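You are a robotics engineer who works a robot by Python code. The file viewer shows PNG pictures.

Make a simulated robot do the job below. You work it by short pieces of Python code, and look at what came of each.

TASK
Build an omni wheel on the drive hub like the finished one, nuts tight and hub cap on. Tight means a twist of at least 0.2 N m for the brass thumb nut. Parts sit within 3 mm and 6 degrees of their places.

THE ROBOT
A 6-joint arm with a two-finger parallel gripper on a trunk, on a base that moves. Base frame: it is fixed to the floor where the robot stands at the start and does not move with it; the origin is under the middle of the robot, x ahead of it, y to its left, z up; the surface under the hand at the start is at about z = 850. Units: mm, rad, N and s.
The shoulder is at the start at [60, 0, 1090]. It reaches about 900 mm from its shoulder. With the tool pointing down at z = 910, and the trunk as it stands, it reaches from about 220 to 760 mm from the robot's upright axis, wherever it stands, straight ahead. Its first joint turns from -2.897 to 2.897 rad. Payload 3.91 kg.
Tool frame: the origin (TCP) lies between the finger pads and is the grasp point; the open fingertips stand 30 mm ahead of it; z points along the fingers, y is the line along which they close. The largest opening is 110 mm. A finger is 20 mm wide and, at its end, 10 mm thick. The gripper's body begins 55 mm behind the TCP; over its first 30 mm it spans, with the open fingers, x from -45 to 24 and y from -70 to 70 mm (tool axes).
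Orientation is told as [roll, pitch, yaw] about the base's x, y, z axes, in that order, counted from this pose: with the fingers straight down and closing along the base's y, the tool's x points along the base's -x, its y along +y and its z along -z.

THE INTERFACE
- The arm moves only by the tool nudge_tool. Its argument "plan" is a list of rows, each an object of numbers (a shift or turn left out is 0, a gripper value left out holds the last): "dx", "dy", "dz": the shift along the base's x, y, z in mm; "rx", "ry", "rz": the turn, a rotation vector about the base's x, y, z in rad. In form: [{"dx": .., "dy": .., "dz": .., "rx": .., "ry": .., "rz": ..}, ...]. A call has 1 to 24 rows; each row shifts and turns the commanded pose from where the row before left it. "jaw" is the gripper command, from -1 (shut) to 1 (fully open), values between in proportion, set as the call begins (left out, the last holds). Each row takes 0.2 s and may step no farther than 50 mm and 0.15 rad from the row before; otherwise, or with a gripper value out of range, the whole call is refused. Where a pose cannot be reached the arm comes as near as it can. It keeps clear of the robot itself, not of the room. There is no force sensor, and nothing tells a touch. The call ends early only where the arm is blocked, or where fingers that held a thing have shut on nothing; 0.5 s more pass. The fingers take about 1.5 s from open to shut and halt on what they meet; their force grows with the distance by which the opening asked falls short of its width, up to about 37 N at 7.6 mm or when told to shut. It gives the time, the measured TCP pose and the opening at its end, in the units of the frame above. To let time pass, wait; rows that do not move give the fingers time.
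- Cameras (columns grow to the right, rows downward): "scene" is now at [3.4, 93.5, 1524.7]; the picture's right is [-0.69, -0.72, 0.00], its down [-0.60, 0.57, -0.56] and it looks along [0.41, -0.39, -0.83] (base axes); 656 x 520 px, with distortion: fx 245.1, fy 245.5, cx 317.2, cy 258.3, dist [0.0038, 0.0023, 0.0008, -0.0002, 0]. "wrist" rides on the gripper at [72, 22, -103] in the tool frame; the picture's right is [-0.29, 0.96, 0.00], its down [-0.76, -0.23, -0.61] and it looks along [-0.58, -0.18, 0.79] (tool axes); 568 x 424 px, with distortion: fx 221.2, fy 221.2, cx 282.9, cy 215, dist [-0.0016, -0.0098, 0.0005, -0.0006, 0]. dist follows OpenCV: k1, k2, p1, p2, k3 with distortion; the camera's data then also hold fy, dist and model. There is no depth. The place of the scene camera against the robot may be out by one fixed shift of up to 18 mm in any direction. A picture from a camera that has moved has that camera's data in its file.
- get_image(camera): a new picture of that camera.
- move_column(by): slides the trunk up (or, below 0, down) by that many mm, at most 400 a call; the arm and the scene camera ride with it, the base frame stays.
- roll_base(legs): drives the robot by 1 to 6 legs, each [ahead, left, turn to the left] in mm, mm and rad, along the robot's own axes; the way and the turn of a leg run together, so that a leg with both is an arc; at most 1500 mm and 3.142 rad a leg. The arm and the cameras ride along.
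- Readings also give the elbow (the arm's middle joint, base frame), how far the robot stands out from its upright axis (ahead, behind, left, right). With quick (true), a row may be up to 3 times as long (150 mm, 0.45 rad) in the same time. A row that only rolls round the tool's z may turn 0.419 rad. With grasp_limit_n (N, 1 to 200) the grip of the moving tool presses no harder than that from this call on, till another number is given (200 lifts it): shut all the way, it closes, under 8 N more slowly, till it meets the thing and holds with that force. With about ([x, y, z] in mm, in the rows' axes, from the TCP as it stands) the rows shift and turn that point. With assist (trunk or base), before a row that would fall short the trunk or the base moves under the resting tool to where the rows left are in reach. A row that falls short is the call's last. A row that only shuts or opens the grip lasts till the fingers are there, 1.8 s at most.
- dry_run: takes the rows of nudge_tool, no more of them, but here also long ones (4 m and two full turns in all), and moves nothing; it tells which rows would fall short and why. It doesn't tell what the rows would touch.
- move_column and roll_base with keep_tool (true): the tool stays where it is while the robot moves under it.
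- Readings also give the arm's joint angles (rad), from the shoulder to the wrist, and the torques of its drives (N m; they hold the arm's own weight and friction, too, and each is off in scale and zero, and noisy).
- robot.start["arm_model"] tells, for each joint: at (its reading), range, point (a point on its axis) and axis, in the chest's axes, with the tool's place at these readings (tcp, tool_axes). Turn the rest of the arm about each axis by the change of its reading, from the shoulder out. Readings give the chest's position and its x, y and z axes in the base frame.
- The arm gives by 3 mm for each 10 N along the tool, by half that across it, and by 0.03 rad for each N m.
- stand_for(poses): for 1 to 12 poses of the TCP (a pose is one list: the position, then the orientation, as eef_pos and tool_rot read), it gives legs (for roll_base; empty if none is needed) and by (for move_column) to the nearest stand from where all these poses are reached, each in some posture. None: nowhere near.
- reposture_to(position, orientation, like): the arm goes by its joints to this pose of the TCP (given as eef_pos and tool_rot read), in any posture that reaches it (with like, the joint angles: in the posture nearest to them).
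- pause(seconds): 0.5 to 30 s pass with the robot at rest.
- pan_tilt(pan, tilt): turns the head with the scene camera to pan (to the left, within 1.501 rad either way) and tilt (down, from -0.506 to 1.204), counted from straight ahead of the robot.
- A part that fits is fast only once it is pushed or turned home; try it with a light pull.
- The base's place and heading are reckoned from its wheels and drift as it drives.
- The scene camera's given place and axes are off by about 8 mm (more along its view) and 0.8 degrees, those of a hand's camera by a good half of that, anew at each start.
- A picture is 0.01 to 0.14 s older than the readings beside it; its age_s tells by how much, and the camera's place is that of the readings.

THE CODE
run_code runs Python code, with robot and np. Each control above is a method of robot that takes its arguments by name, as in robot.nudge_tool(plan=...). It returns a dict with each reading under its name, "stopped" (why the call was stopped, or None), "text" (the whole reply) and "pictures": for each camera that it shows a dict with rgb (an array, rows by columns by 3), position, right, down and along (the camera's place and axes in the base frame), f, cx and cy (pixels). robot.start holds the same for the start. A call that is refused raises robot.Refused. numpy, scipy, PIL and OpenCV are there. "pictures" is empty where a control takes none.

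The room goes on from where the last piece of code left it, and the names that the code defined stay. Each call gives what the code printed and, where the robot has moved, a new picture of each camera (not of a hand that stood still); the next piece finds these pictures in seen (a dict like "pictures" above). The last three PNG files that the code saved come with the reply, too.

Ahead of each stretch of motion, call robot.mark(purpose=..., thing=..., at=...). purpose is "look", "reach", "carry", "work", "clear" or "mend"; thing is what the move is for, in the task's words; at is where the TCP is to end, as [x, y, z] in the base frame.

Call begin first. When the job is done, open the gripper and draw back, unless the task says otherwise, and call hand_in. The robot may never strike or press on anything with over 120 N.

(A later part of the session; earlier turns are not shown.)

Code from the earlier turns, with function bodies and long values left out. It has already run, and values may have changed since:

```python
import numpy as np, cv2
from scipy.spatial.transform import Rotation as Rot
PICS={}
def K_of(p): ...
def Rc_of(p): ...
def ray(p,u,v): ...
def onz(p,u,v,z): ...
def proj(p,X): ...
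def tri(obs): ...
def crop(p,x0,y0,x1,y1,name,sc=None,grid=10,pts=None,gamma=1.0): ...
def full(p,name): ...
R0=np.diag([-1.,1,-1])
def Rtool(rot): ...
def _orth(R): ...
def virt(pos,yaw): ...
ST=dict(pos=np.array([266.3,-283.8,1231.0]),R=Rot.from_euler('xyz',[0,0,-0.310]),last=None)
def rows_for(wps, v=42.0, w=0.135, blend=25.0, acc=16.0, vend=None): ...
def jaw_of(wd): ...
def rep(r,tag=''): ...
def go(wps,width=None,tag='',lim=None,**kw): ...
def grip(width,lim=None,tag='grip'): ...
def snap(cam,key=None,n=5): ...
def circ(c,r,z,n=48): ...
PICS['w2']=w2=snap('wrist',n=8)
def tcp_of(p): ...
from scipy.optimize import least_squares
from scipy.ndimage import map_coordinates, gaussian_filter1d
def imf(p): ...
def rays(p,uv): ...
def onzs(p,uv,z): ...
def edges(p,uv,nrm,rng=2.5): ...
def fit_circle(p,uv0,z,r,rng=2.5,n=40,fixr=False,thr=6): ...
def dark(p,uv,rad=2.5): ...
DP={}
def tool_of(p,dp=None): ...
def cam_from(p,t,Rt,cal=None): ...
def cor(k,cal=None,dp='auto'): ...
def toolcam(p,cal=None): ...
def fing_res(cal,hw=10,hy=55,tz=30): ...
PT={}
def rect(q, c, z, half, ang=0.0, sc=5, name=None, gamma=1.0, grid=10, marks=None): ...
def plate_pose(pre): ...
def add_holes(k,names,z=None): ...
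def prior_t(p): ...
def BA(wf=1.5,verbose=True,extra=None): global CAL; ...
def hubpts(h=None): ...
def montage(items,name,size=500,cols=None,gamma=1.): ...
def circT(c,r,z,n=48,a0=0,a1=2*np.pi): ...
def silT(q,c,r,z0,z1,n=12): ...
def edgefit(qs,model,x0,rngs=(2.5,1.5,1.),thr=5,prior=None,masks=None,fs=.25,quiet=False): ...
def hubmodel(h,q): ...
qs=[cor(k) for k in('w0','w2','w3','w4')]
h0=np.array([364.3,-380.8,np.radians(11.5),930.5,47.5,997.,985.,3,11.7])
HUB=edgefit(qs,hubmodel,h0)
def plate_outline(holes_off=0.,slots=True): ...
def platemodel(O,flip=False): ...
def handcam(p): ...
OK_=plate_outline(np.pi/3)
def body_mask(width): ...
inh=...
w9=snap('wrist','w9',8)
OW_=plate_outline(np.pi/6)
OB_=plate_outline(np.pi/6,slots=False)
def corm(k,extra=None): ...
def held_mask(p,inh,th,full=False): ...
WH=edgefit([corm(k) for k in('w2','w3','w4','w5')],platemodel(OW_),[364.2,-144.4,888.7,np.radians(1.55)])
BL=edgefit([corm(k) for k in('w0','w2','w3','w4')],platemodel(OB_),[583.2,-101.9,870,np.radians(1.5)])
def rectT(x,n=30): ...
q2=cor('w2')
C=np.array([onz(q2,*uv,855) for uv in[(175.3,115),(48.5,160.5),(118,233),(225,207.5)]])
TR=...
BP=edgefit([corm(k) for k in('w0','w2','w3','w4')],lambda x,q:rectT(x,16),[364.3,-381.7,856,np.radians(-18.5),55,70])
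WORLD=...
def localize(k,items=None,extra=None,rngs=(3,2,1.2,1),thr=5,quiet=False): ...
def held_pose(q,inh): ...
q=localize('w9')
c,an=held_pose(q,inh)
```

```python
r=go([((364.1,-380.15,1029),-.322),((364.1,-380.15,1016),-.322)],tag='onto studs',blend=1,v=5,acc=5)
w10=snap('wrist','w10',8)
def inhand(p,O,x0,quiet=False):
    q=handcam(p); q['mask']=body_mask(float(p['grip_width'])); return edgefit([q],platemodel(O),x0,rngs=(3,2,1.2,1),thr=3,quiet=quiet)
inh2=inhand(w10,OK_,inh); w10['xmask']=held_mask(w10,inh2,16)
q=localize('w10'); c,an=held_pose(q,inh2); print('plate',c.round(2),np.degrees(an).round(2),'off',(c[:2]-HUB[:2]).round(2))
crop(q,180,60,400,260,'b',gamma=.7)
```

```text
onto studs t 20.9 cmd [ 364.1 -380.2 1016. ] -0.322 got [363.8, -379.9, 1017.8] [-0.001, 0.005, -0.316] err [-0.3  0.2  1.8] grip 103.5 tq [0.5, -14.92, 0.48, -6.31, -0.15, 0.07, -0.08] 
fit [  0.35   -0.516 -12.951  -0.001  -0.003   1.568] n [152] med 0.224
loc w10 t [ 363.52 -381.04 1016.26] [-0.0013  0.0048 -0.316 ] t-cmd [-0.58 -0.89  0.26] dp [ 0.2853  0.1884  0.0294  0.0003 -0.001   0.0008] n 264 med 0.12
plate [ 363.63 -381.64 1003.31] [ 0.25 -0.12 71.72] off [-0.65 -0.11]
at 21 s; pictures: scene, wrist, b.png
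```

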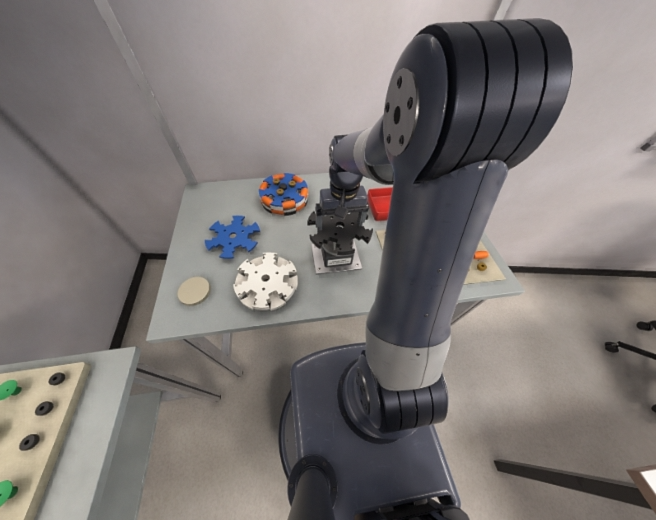

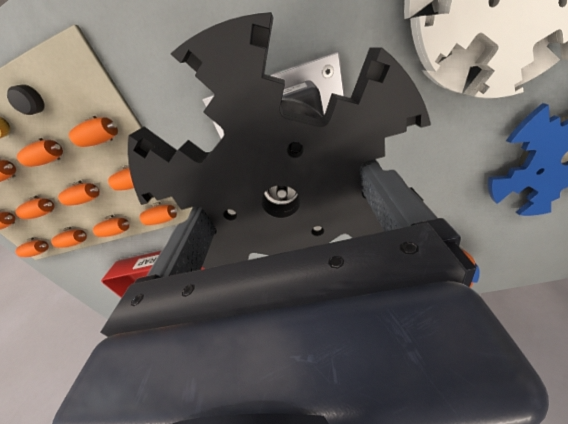

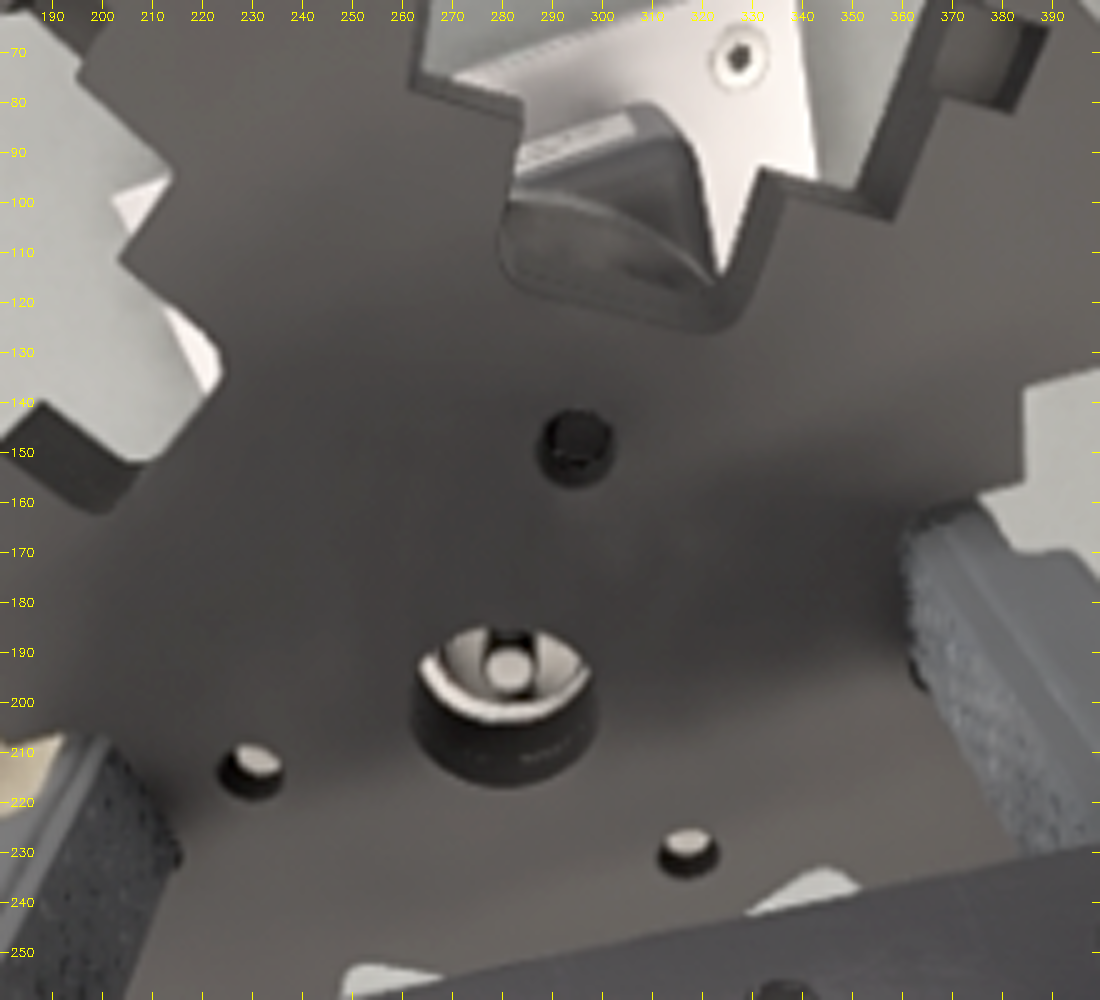

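```python
r=go([((364.5,-380.1,1008),-.322),((364.5,-380.1,958.3),-.322)],tag='seat black',blend=1,v=12,acc=4,vend=4)
w11=snap('wrist','w11',8)
inh2=inhand(w11,OK_,inh); w11['xmask']=held_mask(w11,inh2,16)
q=localize('w11'); c,an=held_pose(q,inh2); print('plate',c.round(2),np.degrees(an).round(2),'off',(c[:2]-HUB[:2]).round(2))
crop(q,180,60,400,280,'b',gamma=.7)
```

```text
seat black t 22.7 cmd [ 364.5 -380.1  958.3] -0.322 got [362.4, -382.2, 961.8] [-0.001, 0.007, -0.316] err [-2.1 -2.1  3.5] grip 103.5 tq [2.65, -11.76, 0.55, -3.96, -0.66, -0.86, -0.22] 
fit [  0.343  -0.465 -13.171   0.001  -0.002   1.567] n [121] med 0.162
loc w11 t [ 364.18 -381.48  961.72] [-0.0009  0.0056 -0.3148] t-cmd [-0.32 -1.38  3.42] dp [ 0.3699  1.395   0.7082  0.0006 -0.0005  0.0001] n 140 med 0.13
plate [ 364.29 -382.02  948.55] [ 0.37 -0.08 71.77] off [ 0.01 -0.49]
at 23 s; pictures: scene, wrist, b.png
```

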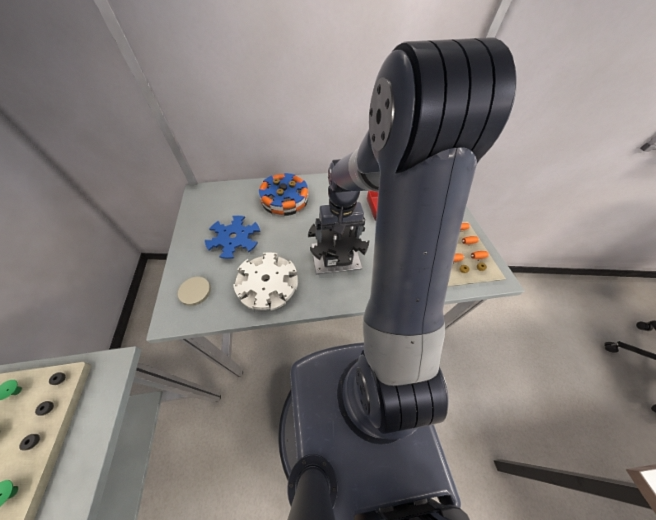

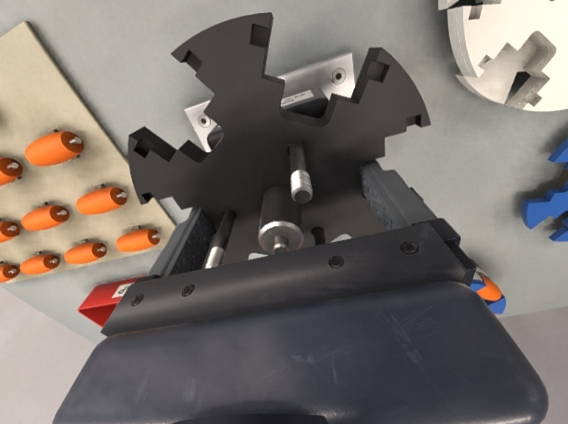

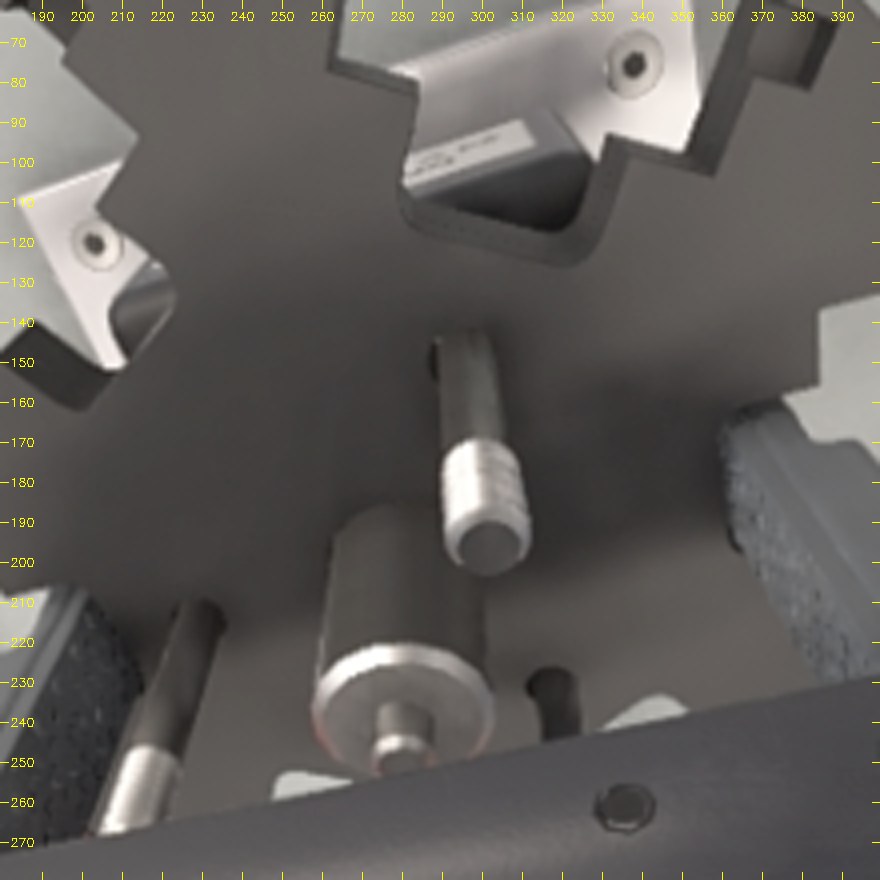

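```python
def rollerT(q,c,yaw,sh,pitch=0.,pins=True):
    r0,r1,L,rp,Lp=sh; e1=np.array([np.cos(yaw)*np.cos(pitch),np.sin(yaw)*np.cos(pitch),np.sin(pitch)]); e2=np.array([-np.sin(yaw),np.cos(yaw),0]); e3=np.cross(e1,e2); c=np.array(c,float)
    d=q['position']-c; c1,c2,c3=d@e1,d@e2,d@e3; D=np.hypot(c2,c3); a=np.arctan2(c3,c2); out=[]
    def rad(ph): return np.cos(ph)[:,None]*e2+np.sin(ph)[:,None]*e3
    def sil(s_,sg):
        r=r0-(r0-r1)*(s_/L)**2; dr=-2*(r0-r1)*s_/L**2; ph=a+sg*np.arccos(np.clip((r+dr*(c1-s_))/D,-1,1)); return c+s_[:,None]*e1+r[:,None]*rad(ph)
    s_=np.linspace(-.92,.92,12)*L
    for sg in(-1,1):
        Pp=sil(s_,sg); T=sil(s_+.01,sg)-Pp; out.append(np.c_[Pp,T/np.linalg.norm(T,axis=1)[:,None]])
    sn=1 if c1>0 else -1
    def arc(s0,r,ph): out.append(np.c_[c+s0*e1+r*rad(ph),rad(ph+np.pi/2)])
    arc(sn*L,r1,a+np.linspace(-np.pi,np.pi,20,endpoint=False)); arc(-sn*L,r1,a+np.linspace(-1.1,1.1,10))
    if pins:
        for sg in(-1,1):
            t=sn*np.linspace(L+1.5,Lp-1,3); out.append(np.c_[c+t[:,None]*e1+rp*rad(np.full(3,a+sg*np.pi/2)),np.tile(e1,(3,1))])
        arc(sn*Lp,rp,a+np.pi+np.linspace(-.8,.8,3))
    return np.vstack(out)
TA=-0.3225; EN=np.array([np.cos(TA),np.sin(TA),0]); EU=np.array([np.sin(TA),-np.cos(TA),0])
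print(tri([(cor('w11'),54,148),(cor('w9'),101,126),(cor('w2'),176,162),(cor('w3'),73,146)]))
for uv in[(176,162),(144.5,171.7),(114.7,180.3),(87,189),(190.3,184.7),(121,226)]: Xx=onz(cor('w2'),*uv,866); print(Xx.round(1),((Xx-np.r_[HUB[:2],0])@EU).round(1),((Xx-np.r_[HUB[:2],0])@EN).round(1))
def gridmodel(x,q):
    return np.vstack([rollerT(q,x[:3]+EU*x[3]*i+EN*x[4]*j,TA+np.pi/2,[*x[5:8],2.5,29],pins=False) for i in range(4) for j in range(3)])
c0=onz(cor('w2'),176,162,866)
qs=[corm(k) for k in('w2','w3','w8','w9','w10','w11')]
G=edgefit(qs[:1],gridmodel,[*c0,83,61,12.5,9.5,22.5],rngs=(3,2,1),prior=[5,5,.1,5,5,2,2,2])
G=edgefit(qs,gridmodel,G,rngs=(3,2,1.2,1))
montage([(q,gridmodel(G,q)[:,:3],b) for q,b in zip([qs[0],qs[1],qs[3],qs[5]],[(140,190,70),(70,190,70),(75,180,75),(80,200,80)])],'a',560)
```

```text
(array([ 235.21882703, -558.67030572,  863.4294514 ]), [0.45, 0.34, 0.16, 0.62])
[ 234.9 -556.8  866. ] 207.2 -67.1
[ 208.7 -637.   866. ] 291.7 -66.6
[ 181.2 -716.3  866. ] 375.5 -67.5
[ 154.9 -796.6  866. ] 460.0 -67.0
[ 293.2 -575.7  866. ] 206.6 -5.9
[ 271.9 -838.1  866. ] 462.3 57.1
fit [ 236.398 -556.663  866.      84.447   61.638   12.964    9.668   22.899] n [537] med 0.116
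fit [ 236.667 -557.462  865.21    84.604   61.882   12.809    9.898   23.058] n [537, 469, 333, 468, 468, 374] med 0.127
at 23 s; pictures: a.png
```

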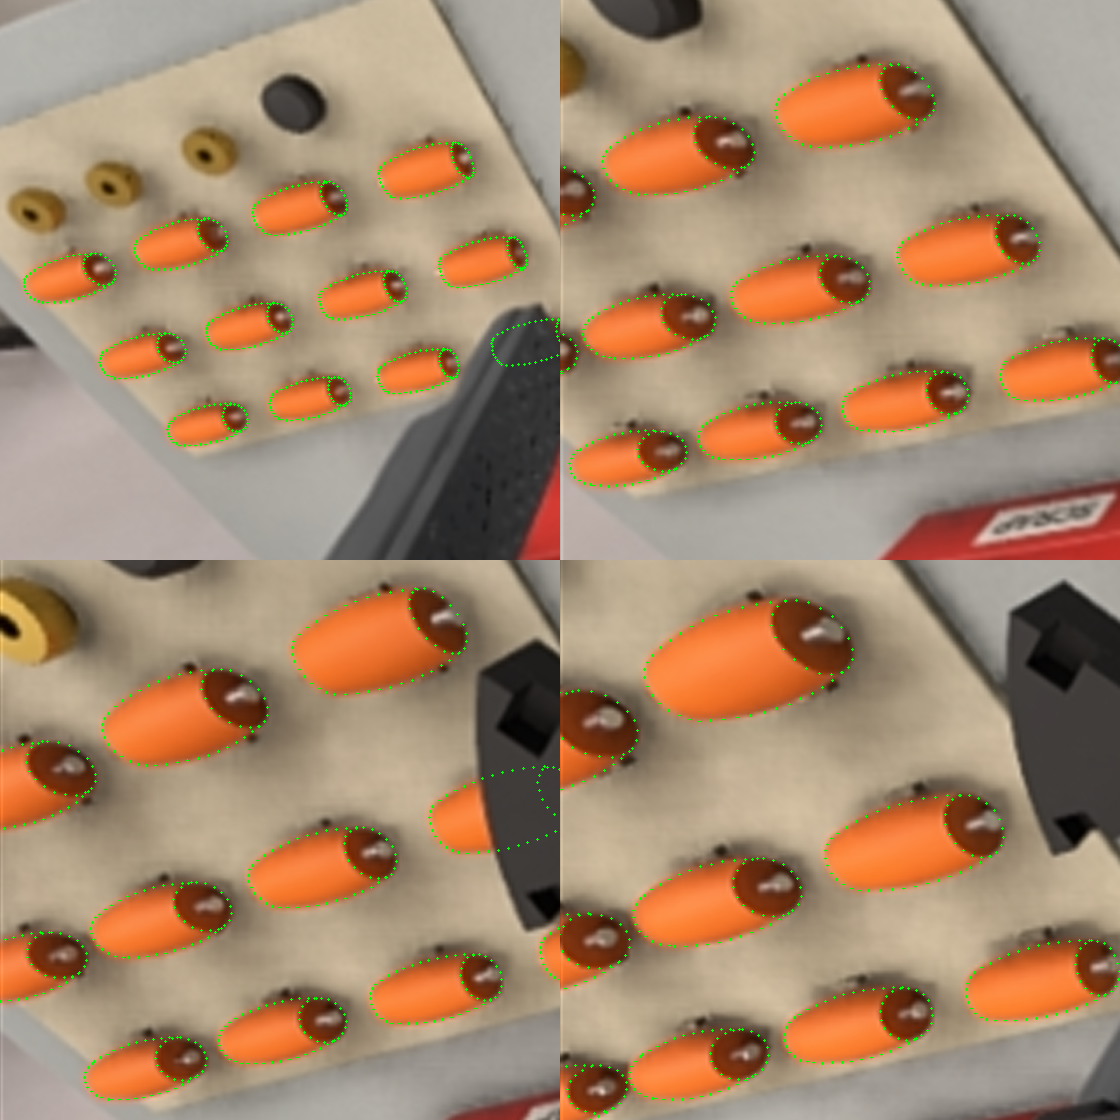

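```python
robot.mark(purpose="clear",thing="black wheel plate",at=[364.4,-380.6,1045])
r=grip(110)
r=go([((364.4,-380.8,1045),-.322)],tag='lift',acc=18)
w12=snap('wrist','w12',6)
RY=TA-np.pi/2
def rpos(i,j): return G[:3]+EU*G[3]*i+EN*G[4]*j
c=rpos(0,0)
robot.mark(purpose="reach",thing="roller",at=[float(c[0]),float(c[1]),889.])
r=go([((c[0]+8,c[1]+10,1030),RY+.25),((c[0],c[1],925),RY)],width=34,tag='above roller',blend=70,w=.145)
w13=snap('wrist','w13',6); print(r['joint angles'])
q=cor('w13'); crop(q,0,0,568,300,'a',pts=proj(q,np.vstack([gridmodel(G,q)[:,:3],WORLD['tray'][:,:3]])),grid=20)
```

```text
grip t 23.5 cmd [ 364.5 -380.1  958.3] -0.322 got [363.5, -382.0, 957.9] [-0.004, -0.001, -0.322] err [-1.  -1.9 -0.4] grip 109.9 tq [-0.18, -15.35, 0.58, -5.02, -0.02, -0.03, 0.02] 
lift t 25.0 cmd [ 364.4 -380.8 1045. ] -0.322 got [362.3, -380.3, 1045.4] [-0.004, -0.001, -0.322] err [-2.1  0.5  0.4] grip 109.9 tq [-0.33, -13.78, 0.48, -6.32, -0.02, -0.03, -0.01] 
above roller t 28.9 cmd [ 236.7 -557.5  925. ] -1.893 got [235.3, -560.2, 926.0] [-0.001, 0.0, -1.895] err [-1.4 -2.7  1. ] grip 34.4 tq [-0.11, -15.6, 0.5, -4.64, 0.02, 0.1, -0.05] 
[0.541, 0.649, 0.0, 1.744, 0.003, 0.75, 1.038]
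at 29 s; pictures: scene, wrist, a.png
```

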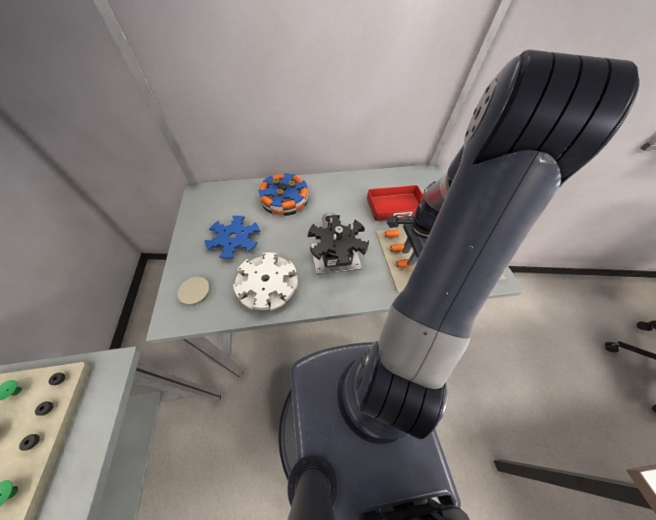

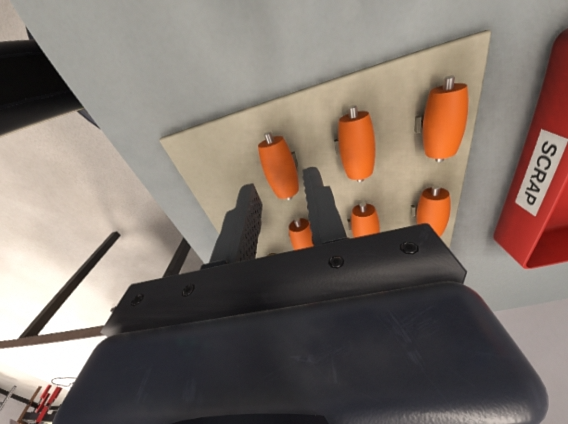

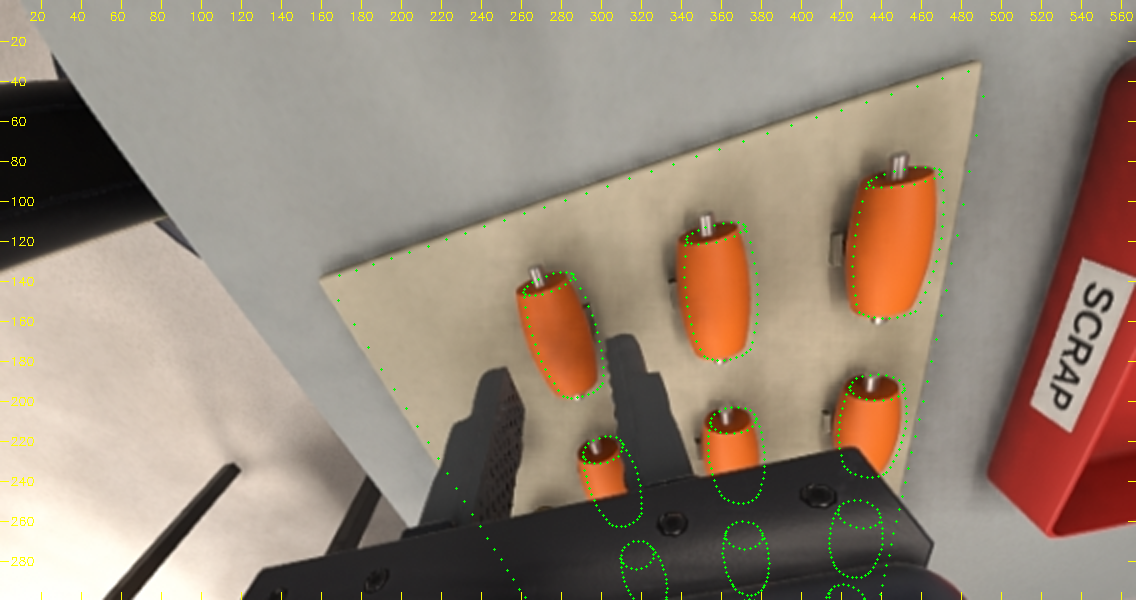

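```python
q=corm('w13')
def m3(x,q): return np.vstack([rollerT(q,[x[6+3*j],x[7+3*j],x[5]],x[8+3*j],x[:5]) for j in range(3)])
x0=np.r_[12.85,9.9,23.05,2.5,30,865.2,np.concatenate([[*(rpos(0,j)-2.5*EN)[:2],TA+np.pi/2] for j in range(3)])]
x=edgefit([q],m3,x0,rngs=(3,2,1.2,1),prior=[1,1,1,1,3,.02]+[9,9,1]*3)
print('t',q['t'].round(2),'rel',(np.r_[x[6:8],x[5]]-q['t']).round(2),'spacing',np.linalg.norm(x[9:11]-x[6:8]),np.linalg.norm(x[12:14]-x[9:11]))
def fingerpts(q,wd):
    Pp=[[x_,sg*wd/2,z] for sg in(-1,1) for x_ in(-10,10) for z in np.linspace(-20,30,21)]+[[x_,sg*wd/2,30] for sg in(-1,1) for x_ in np.linspace(-10,10,9)]+[[10,sg*(wd/2+d),30] for sg in(-1,1) for d in np.linspace(0,10,5)]
    return np.array(Pp)@q['Rt'].T+q['t']
crop(q,210,90,390,260,'a',pts=proj(q,np.vstack([m3(x,q)[:,:3],fingerpts(q,34.4)])),gamma=.7)
q12=localize('w12',['tray','bp','white','blue'])
KP=edgefit([corm('w12')],platemodel(OK_),[364.3,-381.7,948.2,0,0,np.radians(71.6)],thr=3); print(np.degrees(KP[3:]))
crop(q12,150,0,420,240,'b',pts=proj(q12,np.vstack([platemodel(OK_)(KP,0)[:,:3],hubmodel(HUB,q12)[:,:3]])),gamma=.7)
```

```text
fit [  12.953    9.997   22.969    1.604   28.143  865.2    234.498 -555.971    1.252  293.249 -575.54     1.25   352.098 -595.103    1.248] n [186] med 0.106
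t [ 235.51 -557.98  925.42] rel [ -1.01   2.01 -60.22] spacing 61.92462779913607 62.01505860886187
loc w12 t [ 362.72 -380.46 1046.01] [-0.0022  0.0005 -0.321 ] t-cmd [-1.68  0.34  1.01] dp [ 1.2342  0.9097  0.1942  0.0014 -0.0025  0.0024] n 355 med 0.12
fit [ 364.359 -382.134  948.896    0.003    0.001    1.251] n [240] med 0.133
[ 0.17468108  0.06165203 71.68508872]
at 29 s; pictures: a.png, b.png
```

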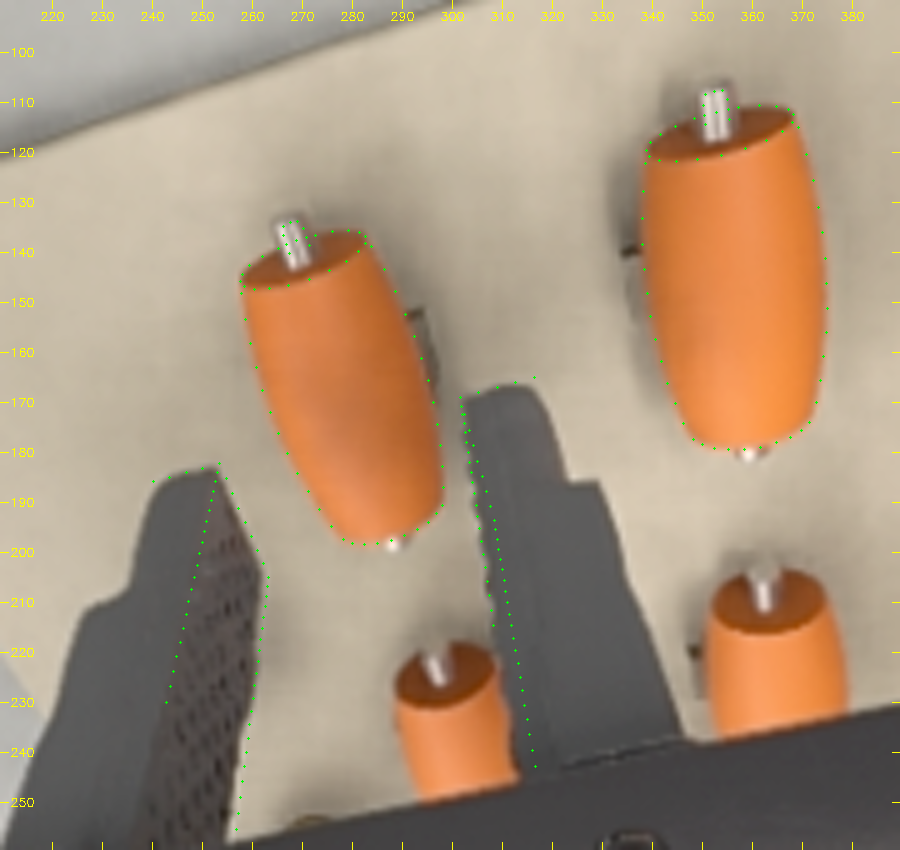

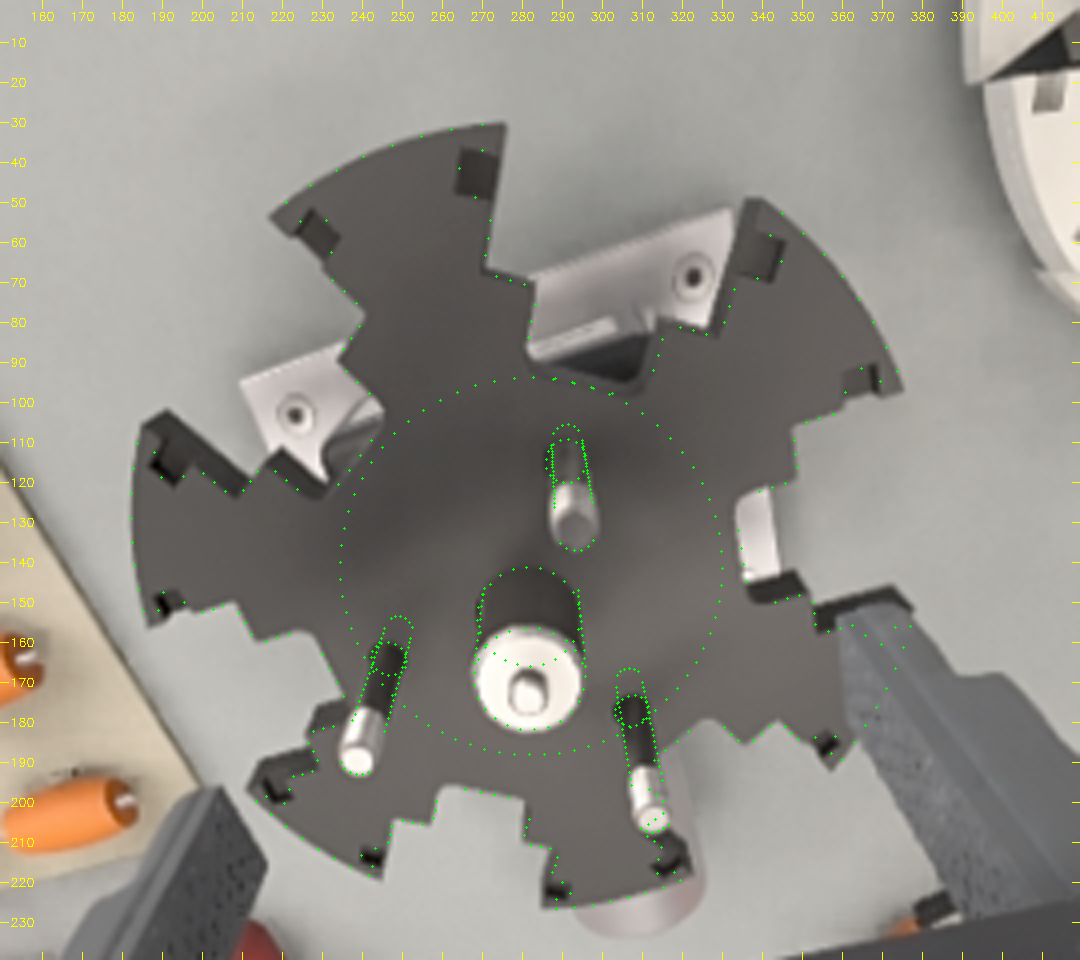

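```python
SH=[12.95,10.,23.,1.9,28.6]
tgt=ST['pos'][:2]+np.array([-1.0,2.0])
r=go([((*tgt,910),RY),((*tgt,889),RY)],tag='down roller',blend=5,v=14,acc=9,vend=7)
r=grip(0)
w14=snap('wrist','w14',6)
def roller_inhand(p,x0=(0,0,-24,0,0),quiet=False):
    q=handcam(p); q['mask']=cv2.erode(body_mask(float(p['grip_width'])),np.ones((3,3),np.uint8))
    m=lambda x,q:rollerT(q,x[:3],x[3],SH,x[4])
    x=edgefit([q],m,np.array(x0,float),rngs=(4,2.5,1.5,1),prior=[5,.6,5,.1,.1],quiet=quiet); return x,q,m(x,q)[:,:3]
ri,q,Mo=roller_inhand(w14)
crop(q,230,140,340,240,'a',pts=proj(q,Mo),gamma=.8)
q=cor('w6'); ims=[]
kc,ka=plate_pose('k')
for a,sg in[(ka+2*np.pi/3,-1),(ka+np.pi,1),(ka+2*np.pi/3,1)]:
    er=np.array([np.cos(a),np.sin(a),0]);et=np.array([-er[1],er[0],0]); c=kc+80*er+sg*24*et
    Pp=[c+dr*er+[0,0,-dz] for dr in(-3.5,3.5) for dz in range(0,17,2)]+[c+dr*er+[0,0,-8] for dr in np.linspace(-3.5,3.5,8)]
    ims.append((q,np.array(Pp),None))
montage(ims,'b',400,cols=3,gamma=.55)
```

```text
down roller t 30.0 cmd [ 235.7 -555.5  889. ] -1.893 got [234.3, -557.0, 890.2] [-0.001, 0.002, -1.893] err [-1.4 -1.5  1.2] grip 34.4 tq [-0.48, -16.33, 0.42, -4.2, -0.01, 0.01, 0.01] 
grip t 30.6 cmd [ 235.7 -555.5  889. ] -1.893 got [234.8, -557.1, 890.0] [0.001, 0.0, -1.893] err [-0.9 -1.6  1. ] grip 29.3 tq [0.55, -15.15, 0.49, -3.01, -0.17, 0.46, -0.02] 
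fit [  0.53   -0.671 -24.88    0.004   0.006] n [43] med 0.108
k [436.7   57.96 878.  ] [151.58 -88.46  31.68] [35.92 36.   35.98]
at 31 s; pictures: scene, wrist, a.png, b.png
```

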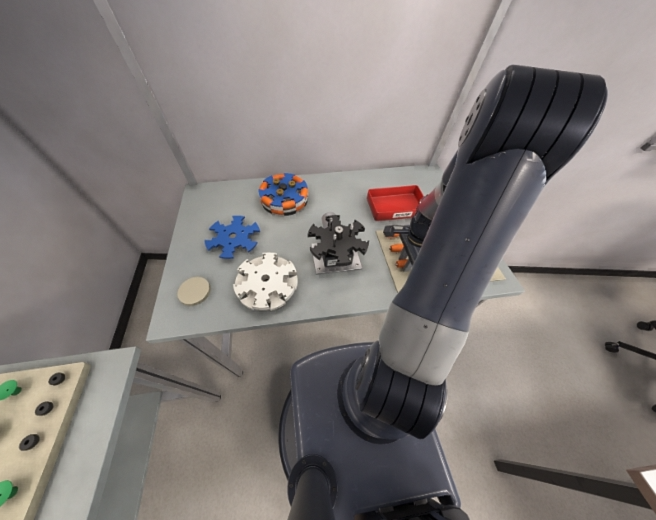

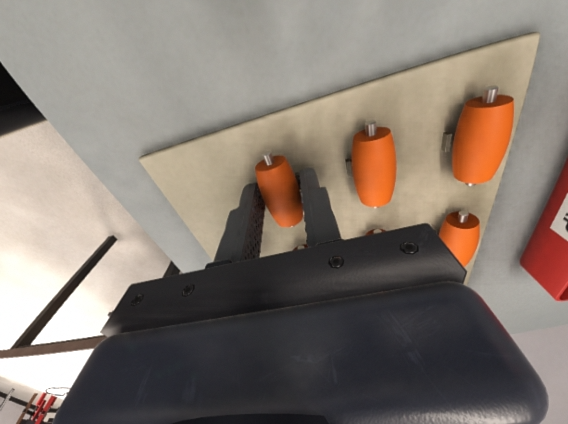

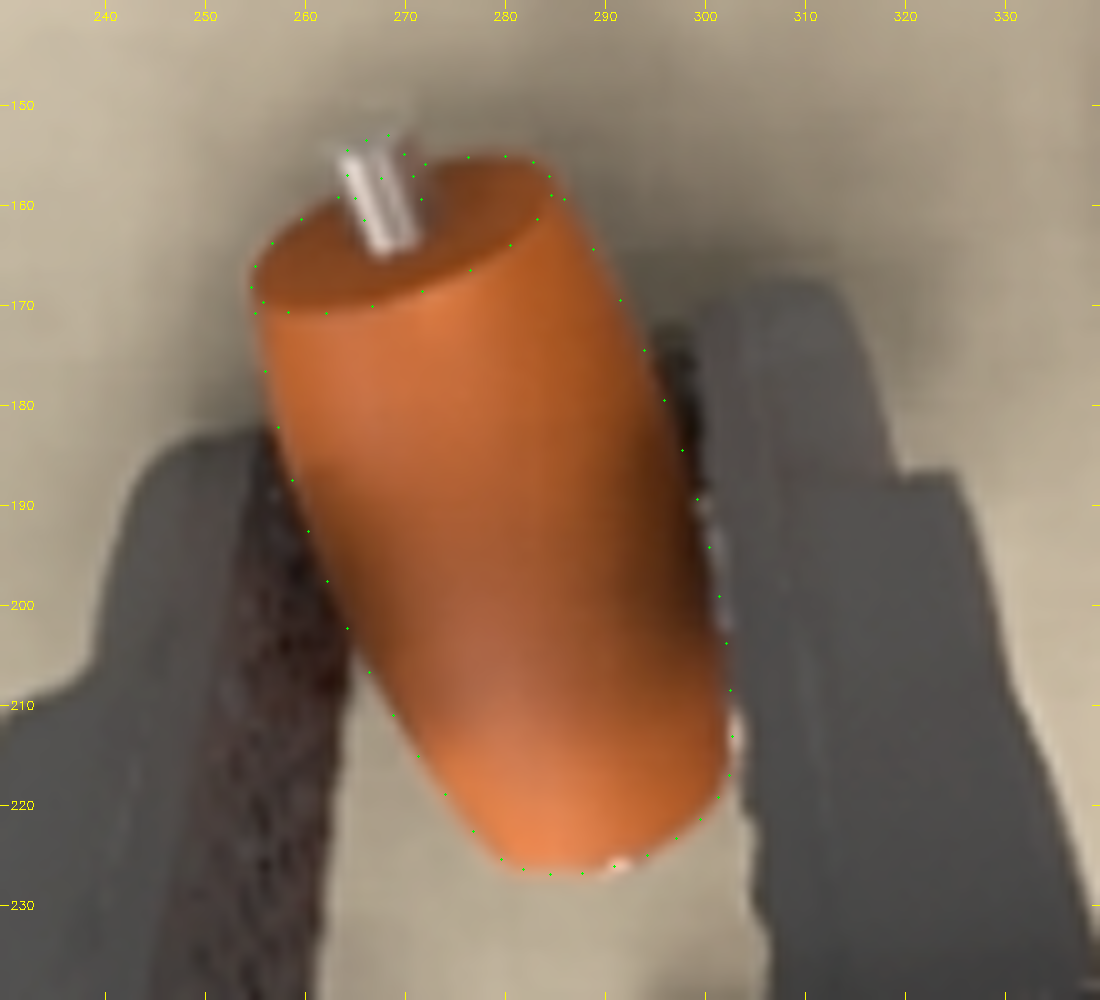

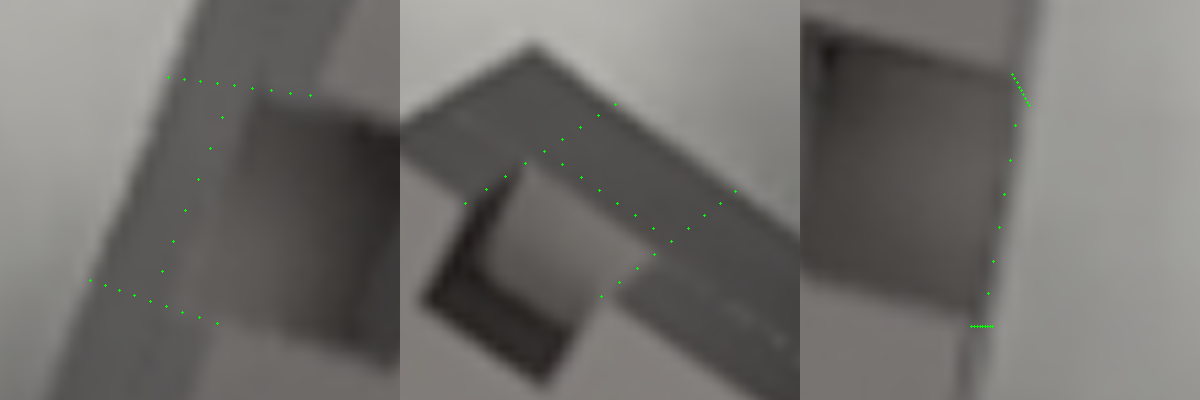

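```python
qa=corm('w13'); qb=corm('w14')
m1=lambda x,q:rollerT(q,[x[0],x[1],x[2]],TA+np.pi/2,SH)
it=[]
for q in(qa,qb):
    c=edgefit([q],m1,[352.1,-595.1,865.2],rngs=(4,2,1),prior=[5,5,.5])
    Pp=[c+EN*dn+EU*du+[0,0,dz] for dn in(-14.5,) for du in(-6,6) for dz in np.arange(-13,-2,2)]
    it.append((q,np.vstack([Pp,m1(c,q)[:,:3]]),(*proj(q,[c-14*EN-[0,0,8]])[0],22)))
for k,ij in(('w11',(0,0)),('w11',(0,1))):
    q=corm(k); c=edgefit([q],m1,rpos(*ij),prior=[5,5,.3])
    Pp=[c+EN*dn+EU*du+[0,0,dz] for dn in(-14.5,14.5) for du in(-6,) for dz in np.arange(-13,-2,2)]
    it.append((q,np.vstack([Pp,m1(c,q)[:,:3]]),(*proj(q,[c-10*EU-[0,0,8]])[0],22)))
montage(it,'a',500,gamma=.8)
q=handcam(w14); crop(q,230,140,340,240,'b',pts=proj(q,fingerpts(q,29.3)),gamma=.55)
```

```text
fit [ 352.025 -595.079  865.276] n [59] med 0.118
fit [ 350.967 -595.249  864.622] n [62] med 0.093
fit [ 236.523 -557.404  864.918] n [56] med 0.12
fit [ 295.176 -576.903  865.054] n [55] med 0.126
at 31 s; pictures: a.png, b.png
```

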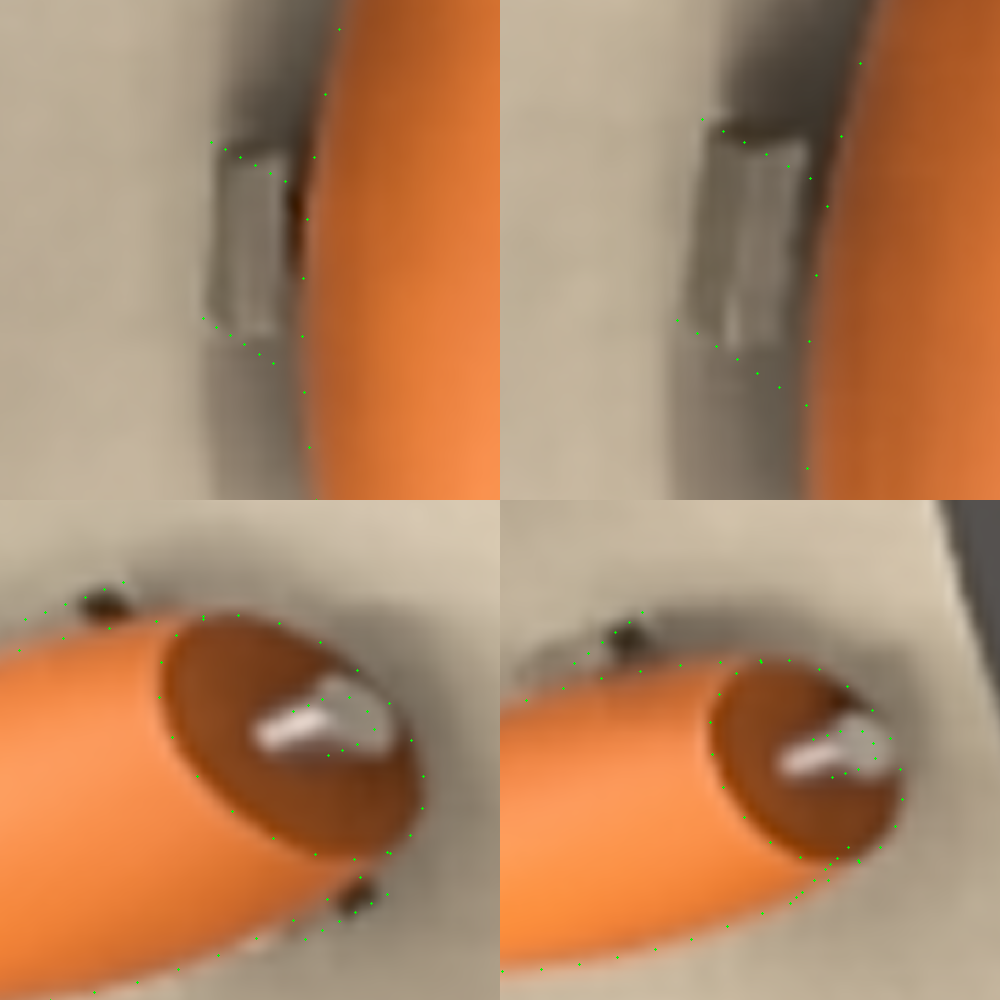

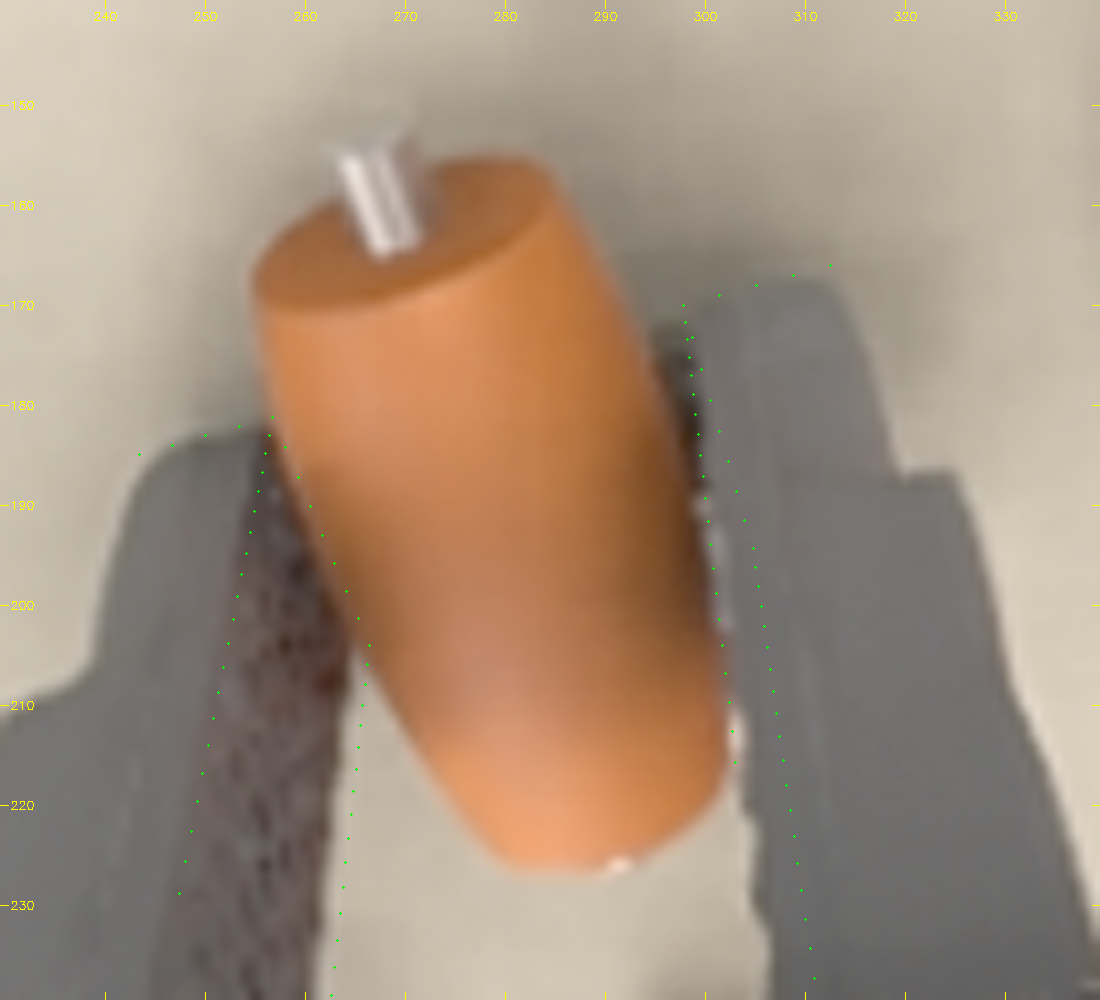

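```python
def seat(a,c=None,z=0.):
    c=KP if c is None else c; return np.array([c[0]+80*np.cos(a),c[1]+80*np.sin(a),z])
A0=KP[5]-np.pi/3
robot.mark(purpose="carry",thing="roller",at=[float(v) for v in seat(A0+2*np.pi/3,z=970)])
r=go([(ST['pos']+[0,0,4],RY)],tag='lift 4')
w15=snap('wrist','w15',6)
ri,q,Mo=roller_inhand(w15)
for k in('w14','w15'):
    q=handcam(PICS[k]); edgefit([q],lambda x,q:rollerT(q,x[:3],0,SH),[.5,61.3,-25 if k=='w14' else -27],rngs=(4,2,1))
```

```text
lift 4 t 31.0 cmd [ 235.7 -555.5  893. ] -1.893 got [234.8, -557.1, 890.0] [0.001, 0.0, -1.893] err [-0.9 -1.6 -3. ] grip 29.3 tq [0.15, -20.25, 0.52, -4.61, -0.14, 0.62, 0.04] 
fit [  0.501  -0.661 -24.873   0.004   0.003] n [43] med 0.079
fit [  0.269  61.416 -24.541] n [54] med 0.106
fit [  0.277  61.431 -24.555] n [54] med 0.114
at 31 s; pictures: scene, wrist
```

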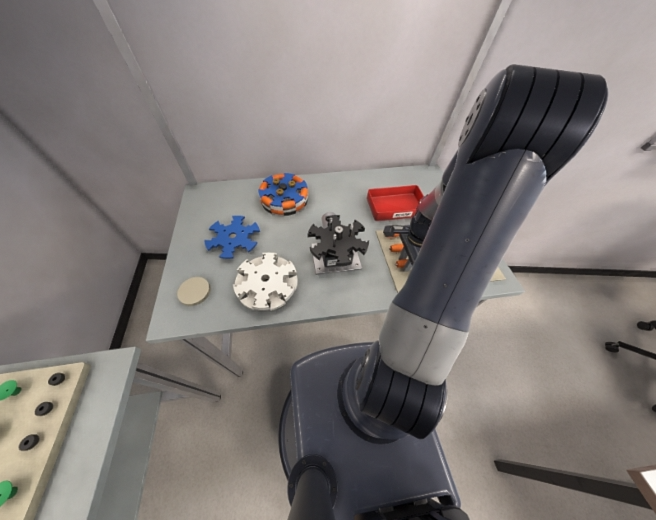

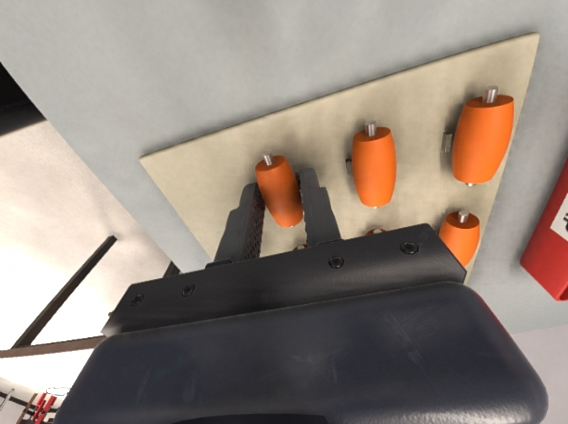

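```python
robot.mark(purpose="mend",thing="roller",at=[235.,-556.,892.5])
r=grip(34)
w16=snap('wrist','w16',6)
ri,q,Mo=roller_inhand(w16,(0.5,-.6,-27.5,0,0))
r=grip(0)
w17=snap('wrist','w17',6)
ri,q,Mo=roller_inhand(w17,ri)
crop(q,230,140,340,240,'a',pts=proj(q,Mo),gamma=.8)
```

```text
grip t 31.6 cmd [ 235.7 -555.5  893. ] -1.893 got [234.5, -557.2, 893.1] [0.001, 0.0, -1.893] err [-1.2 -1.7  0.1] grip 34.3 tq [-0.22, -15.25, 0.46, -4.31, -0.05, 0.16, 0.02] 
fit [  0.488  -0.071 -28.851  -0.      0.005] n [56] med 0.107
grip t 32.2 cmd [ 235.7 -555.5  893. ] -1.893 got [234.1, -557.0, 893.4] [-0.001, 0.0, -1.893] err [-1.6 -1.5  0.4] grip 23.9 tq [-0.04, -15.57, 0.52, -4.04, 0.02, 0.02, -0.03] 
fit [  0.445  -0.592 -28.738   0.004   0.005] n [37] med 0.103
at 32 s; pictures: scene, wrist, a.png
```

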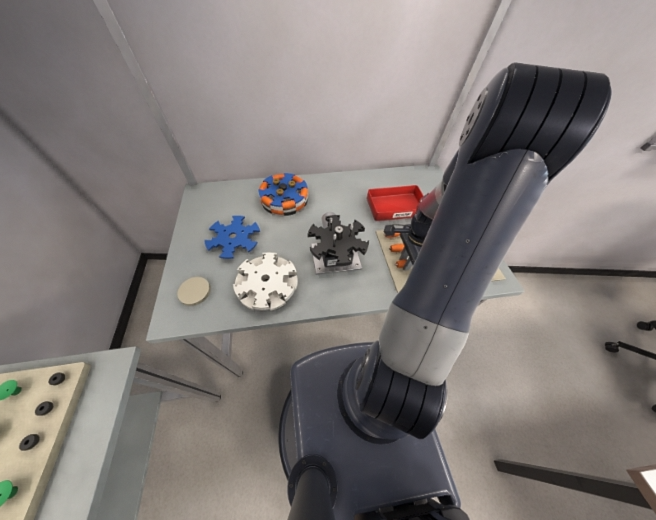

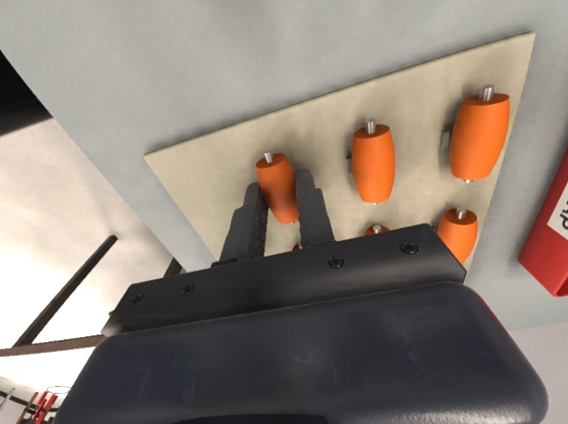

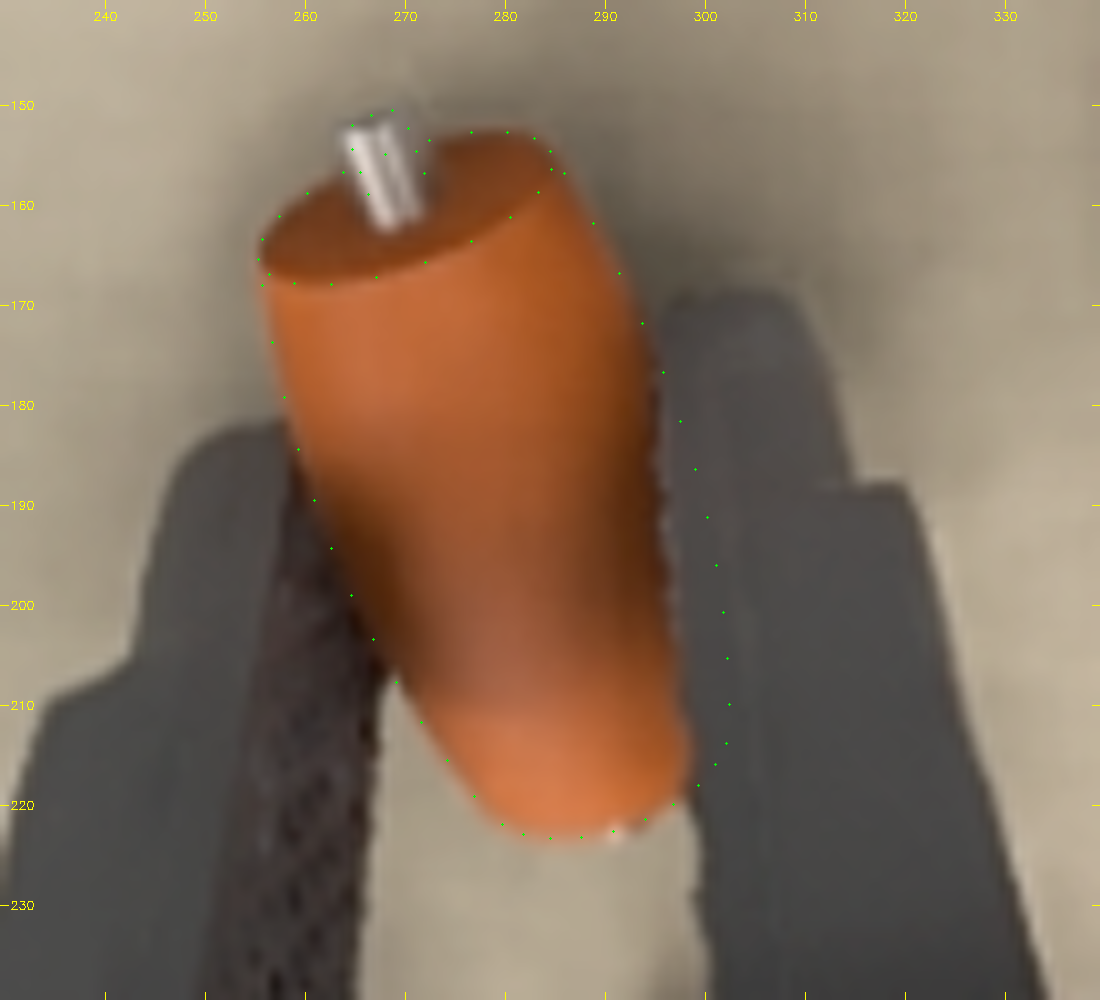

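```python
robot.mark(purpose="carry",thing="roller",at=[float(v) for v in seat(A0+2*np.pi/3,z=974)])
r=go([(ST['pos']+[0,0,6],RY)],tag='lift 6')
w18=snap('wrist','w18',6)
ri,q,Mo=roller_inhand(w18,ri)
q=handcam(w18); edgefit([q],lambda x,q:rollerT(q,x[:3],0,SH),[.5,61.9,-34.5],rngs=(4,2,1))
w18=snap('wrist','w18',6)
ri,q,Mo=roller_inhand(w18,ri)
```

```text
lift 6 t 32.9 cmd [ 235.7 -555.5  899. ] -1.893 got [234.3, -555.9, 899.4] [-0.001, 0.0, -1.893] err [-1.4 -0.4  0.4] grip 23.9 tq [0.25, -15.2, 0.55, -4.02, 0.12, -0.03, -0.07] 
fit [  0.474  -0.641 -28.791   0.002   0.003] n [37] med 0.124
fit [  0.882  62.079 -33.445] n [56] med 0.123
fit [  0.423  -0.609 -28.687   0.002   0.003] n [37] med 0.101
at 33 s; pictures: scene, wrist
```

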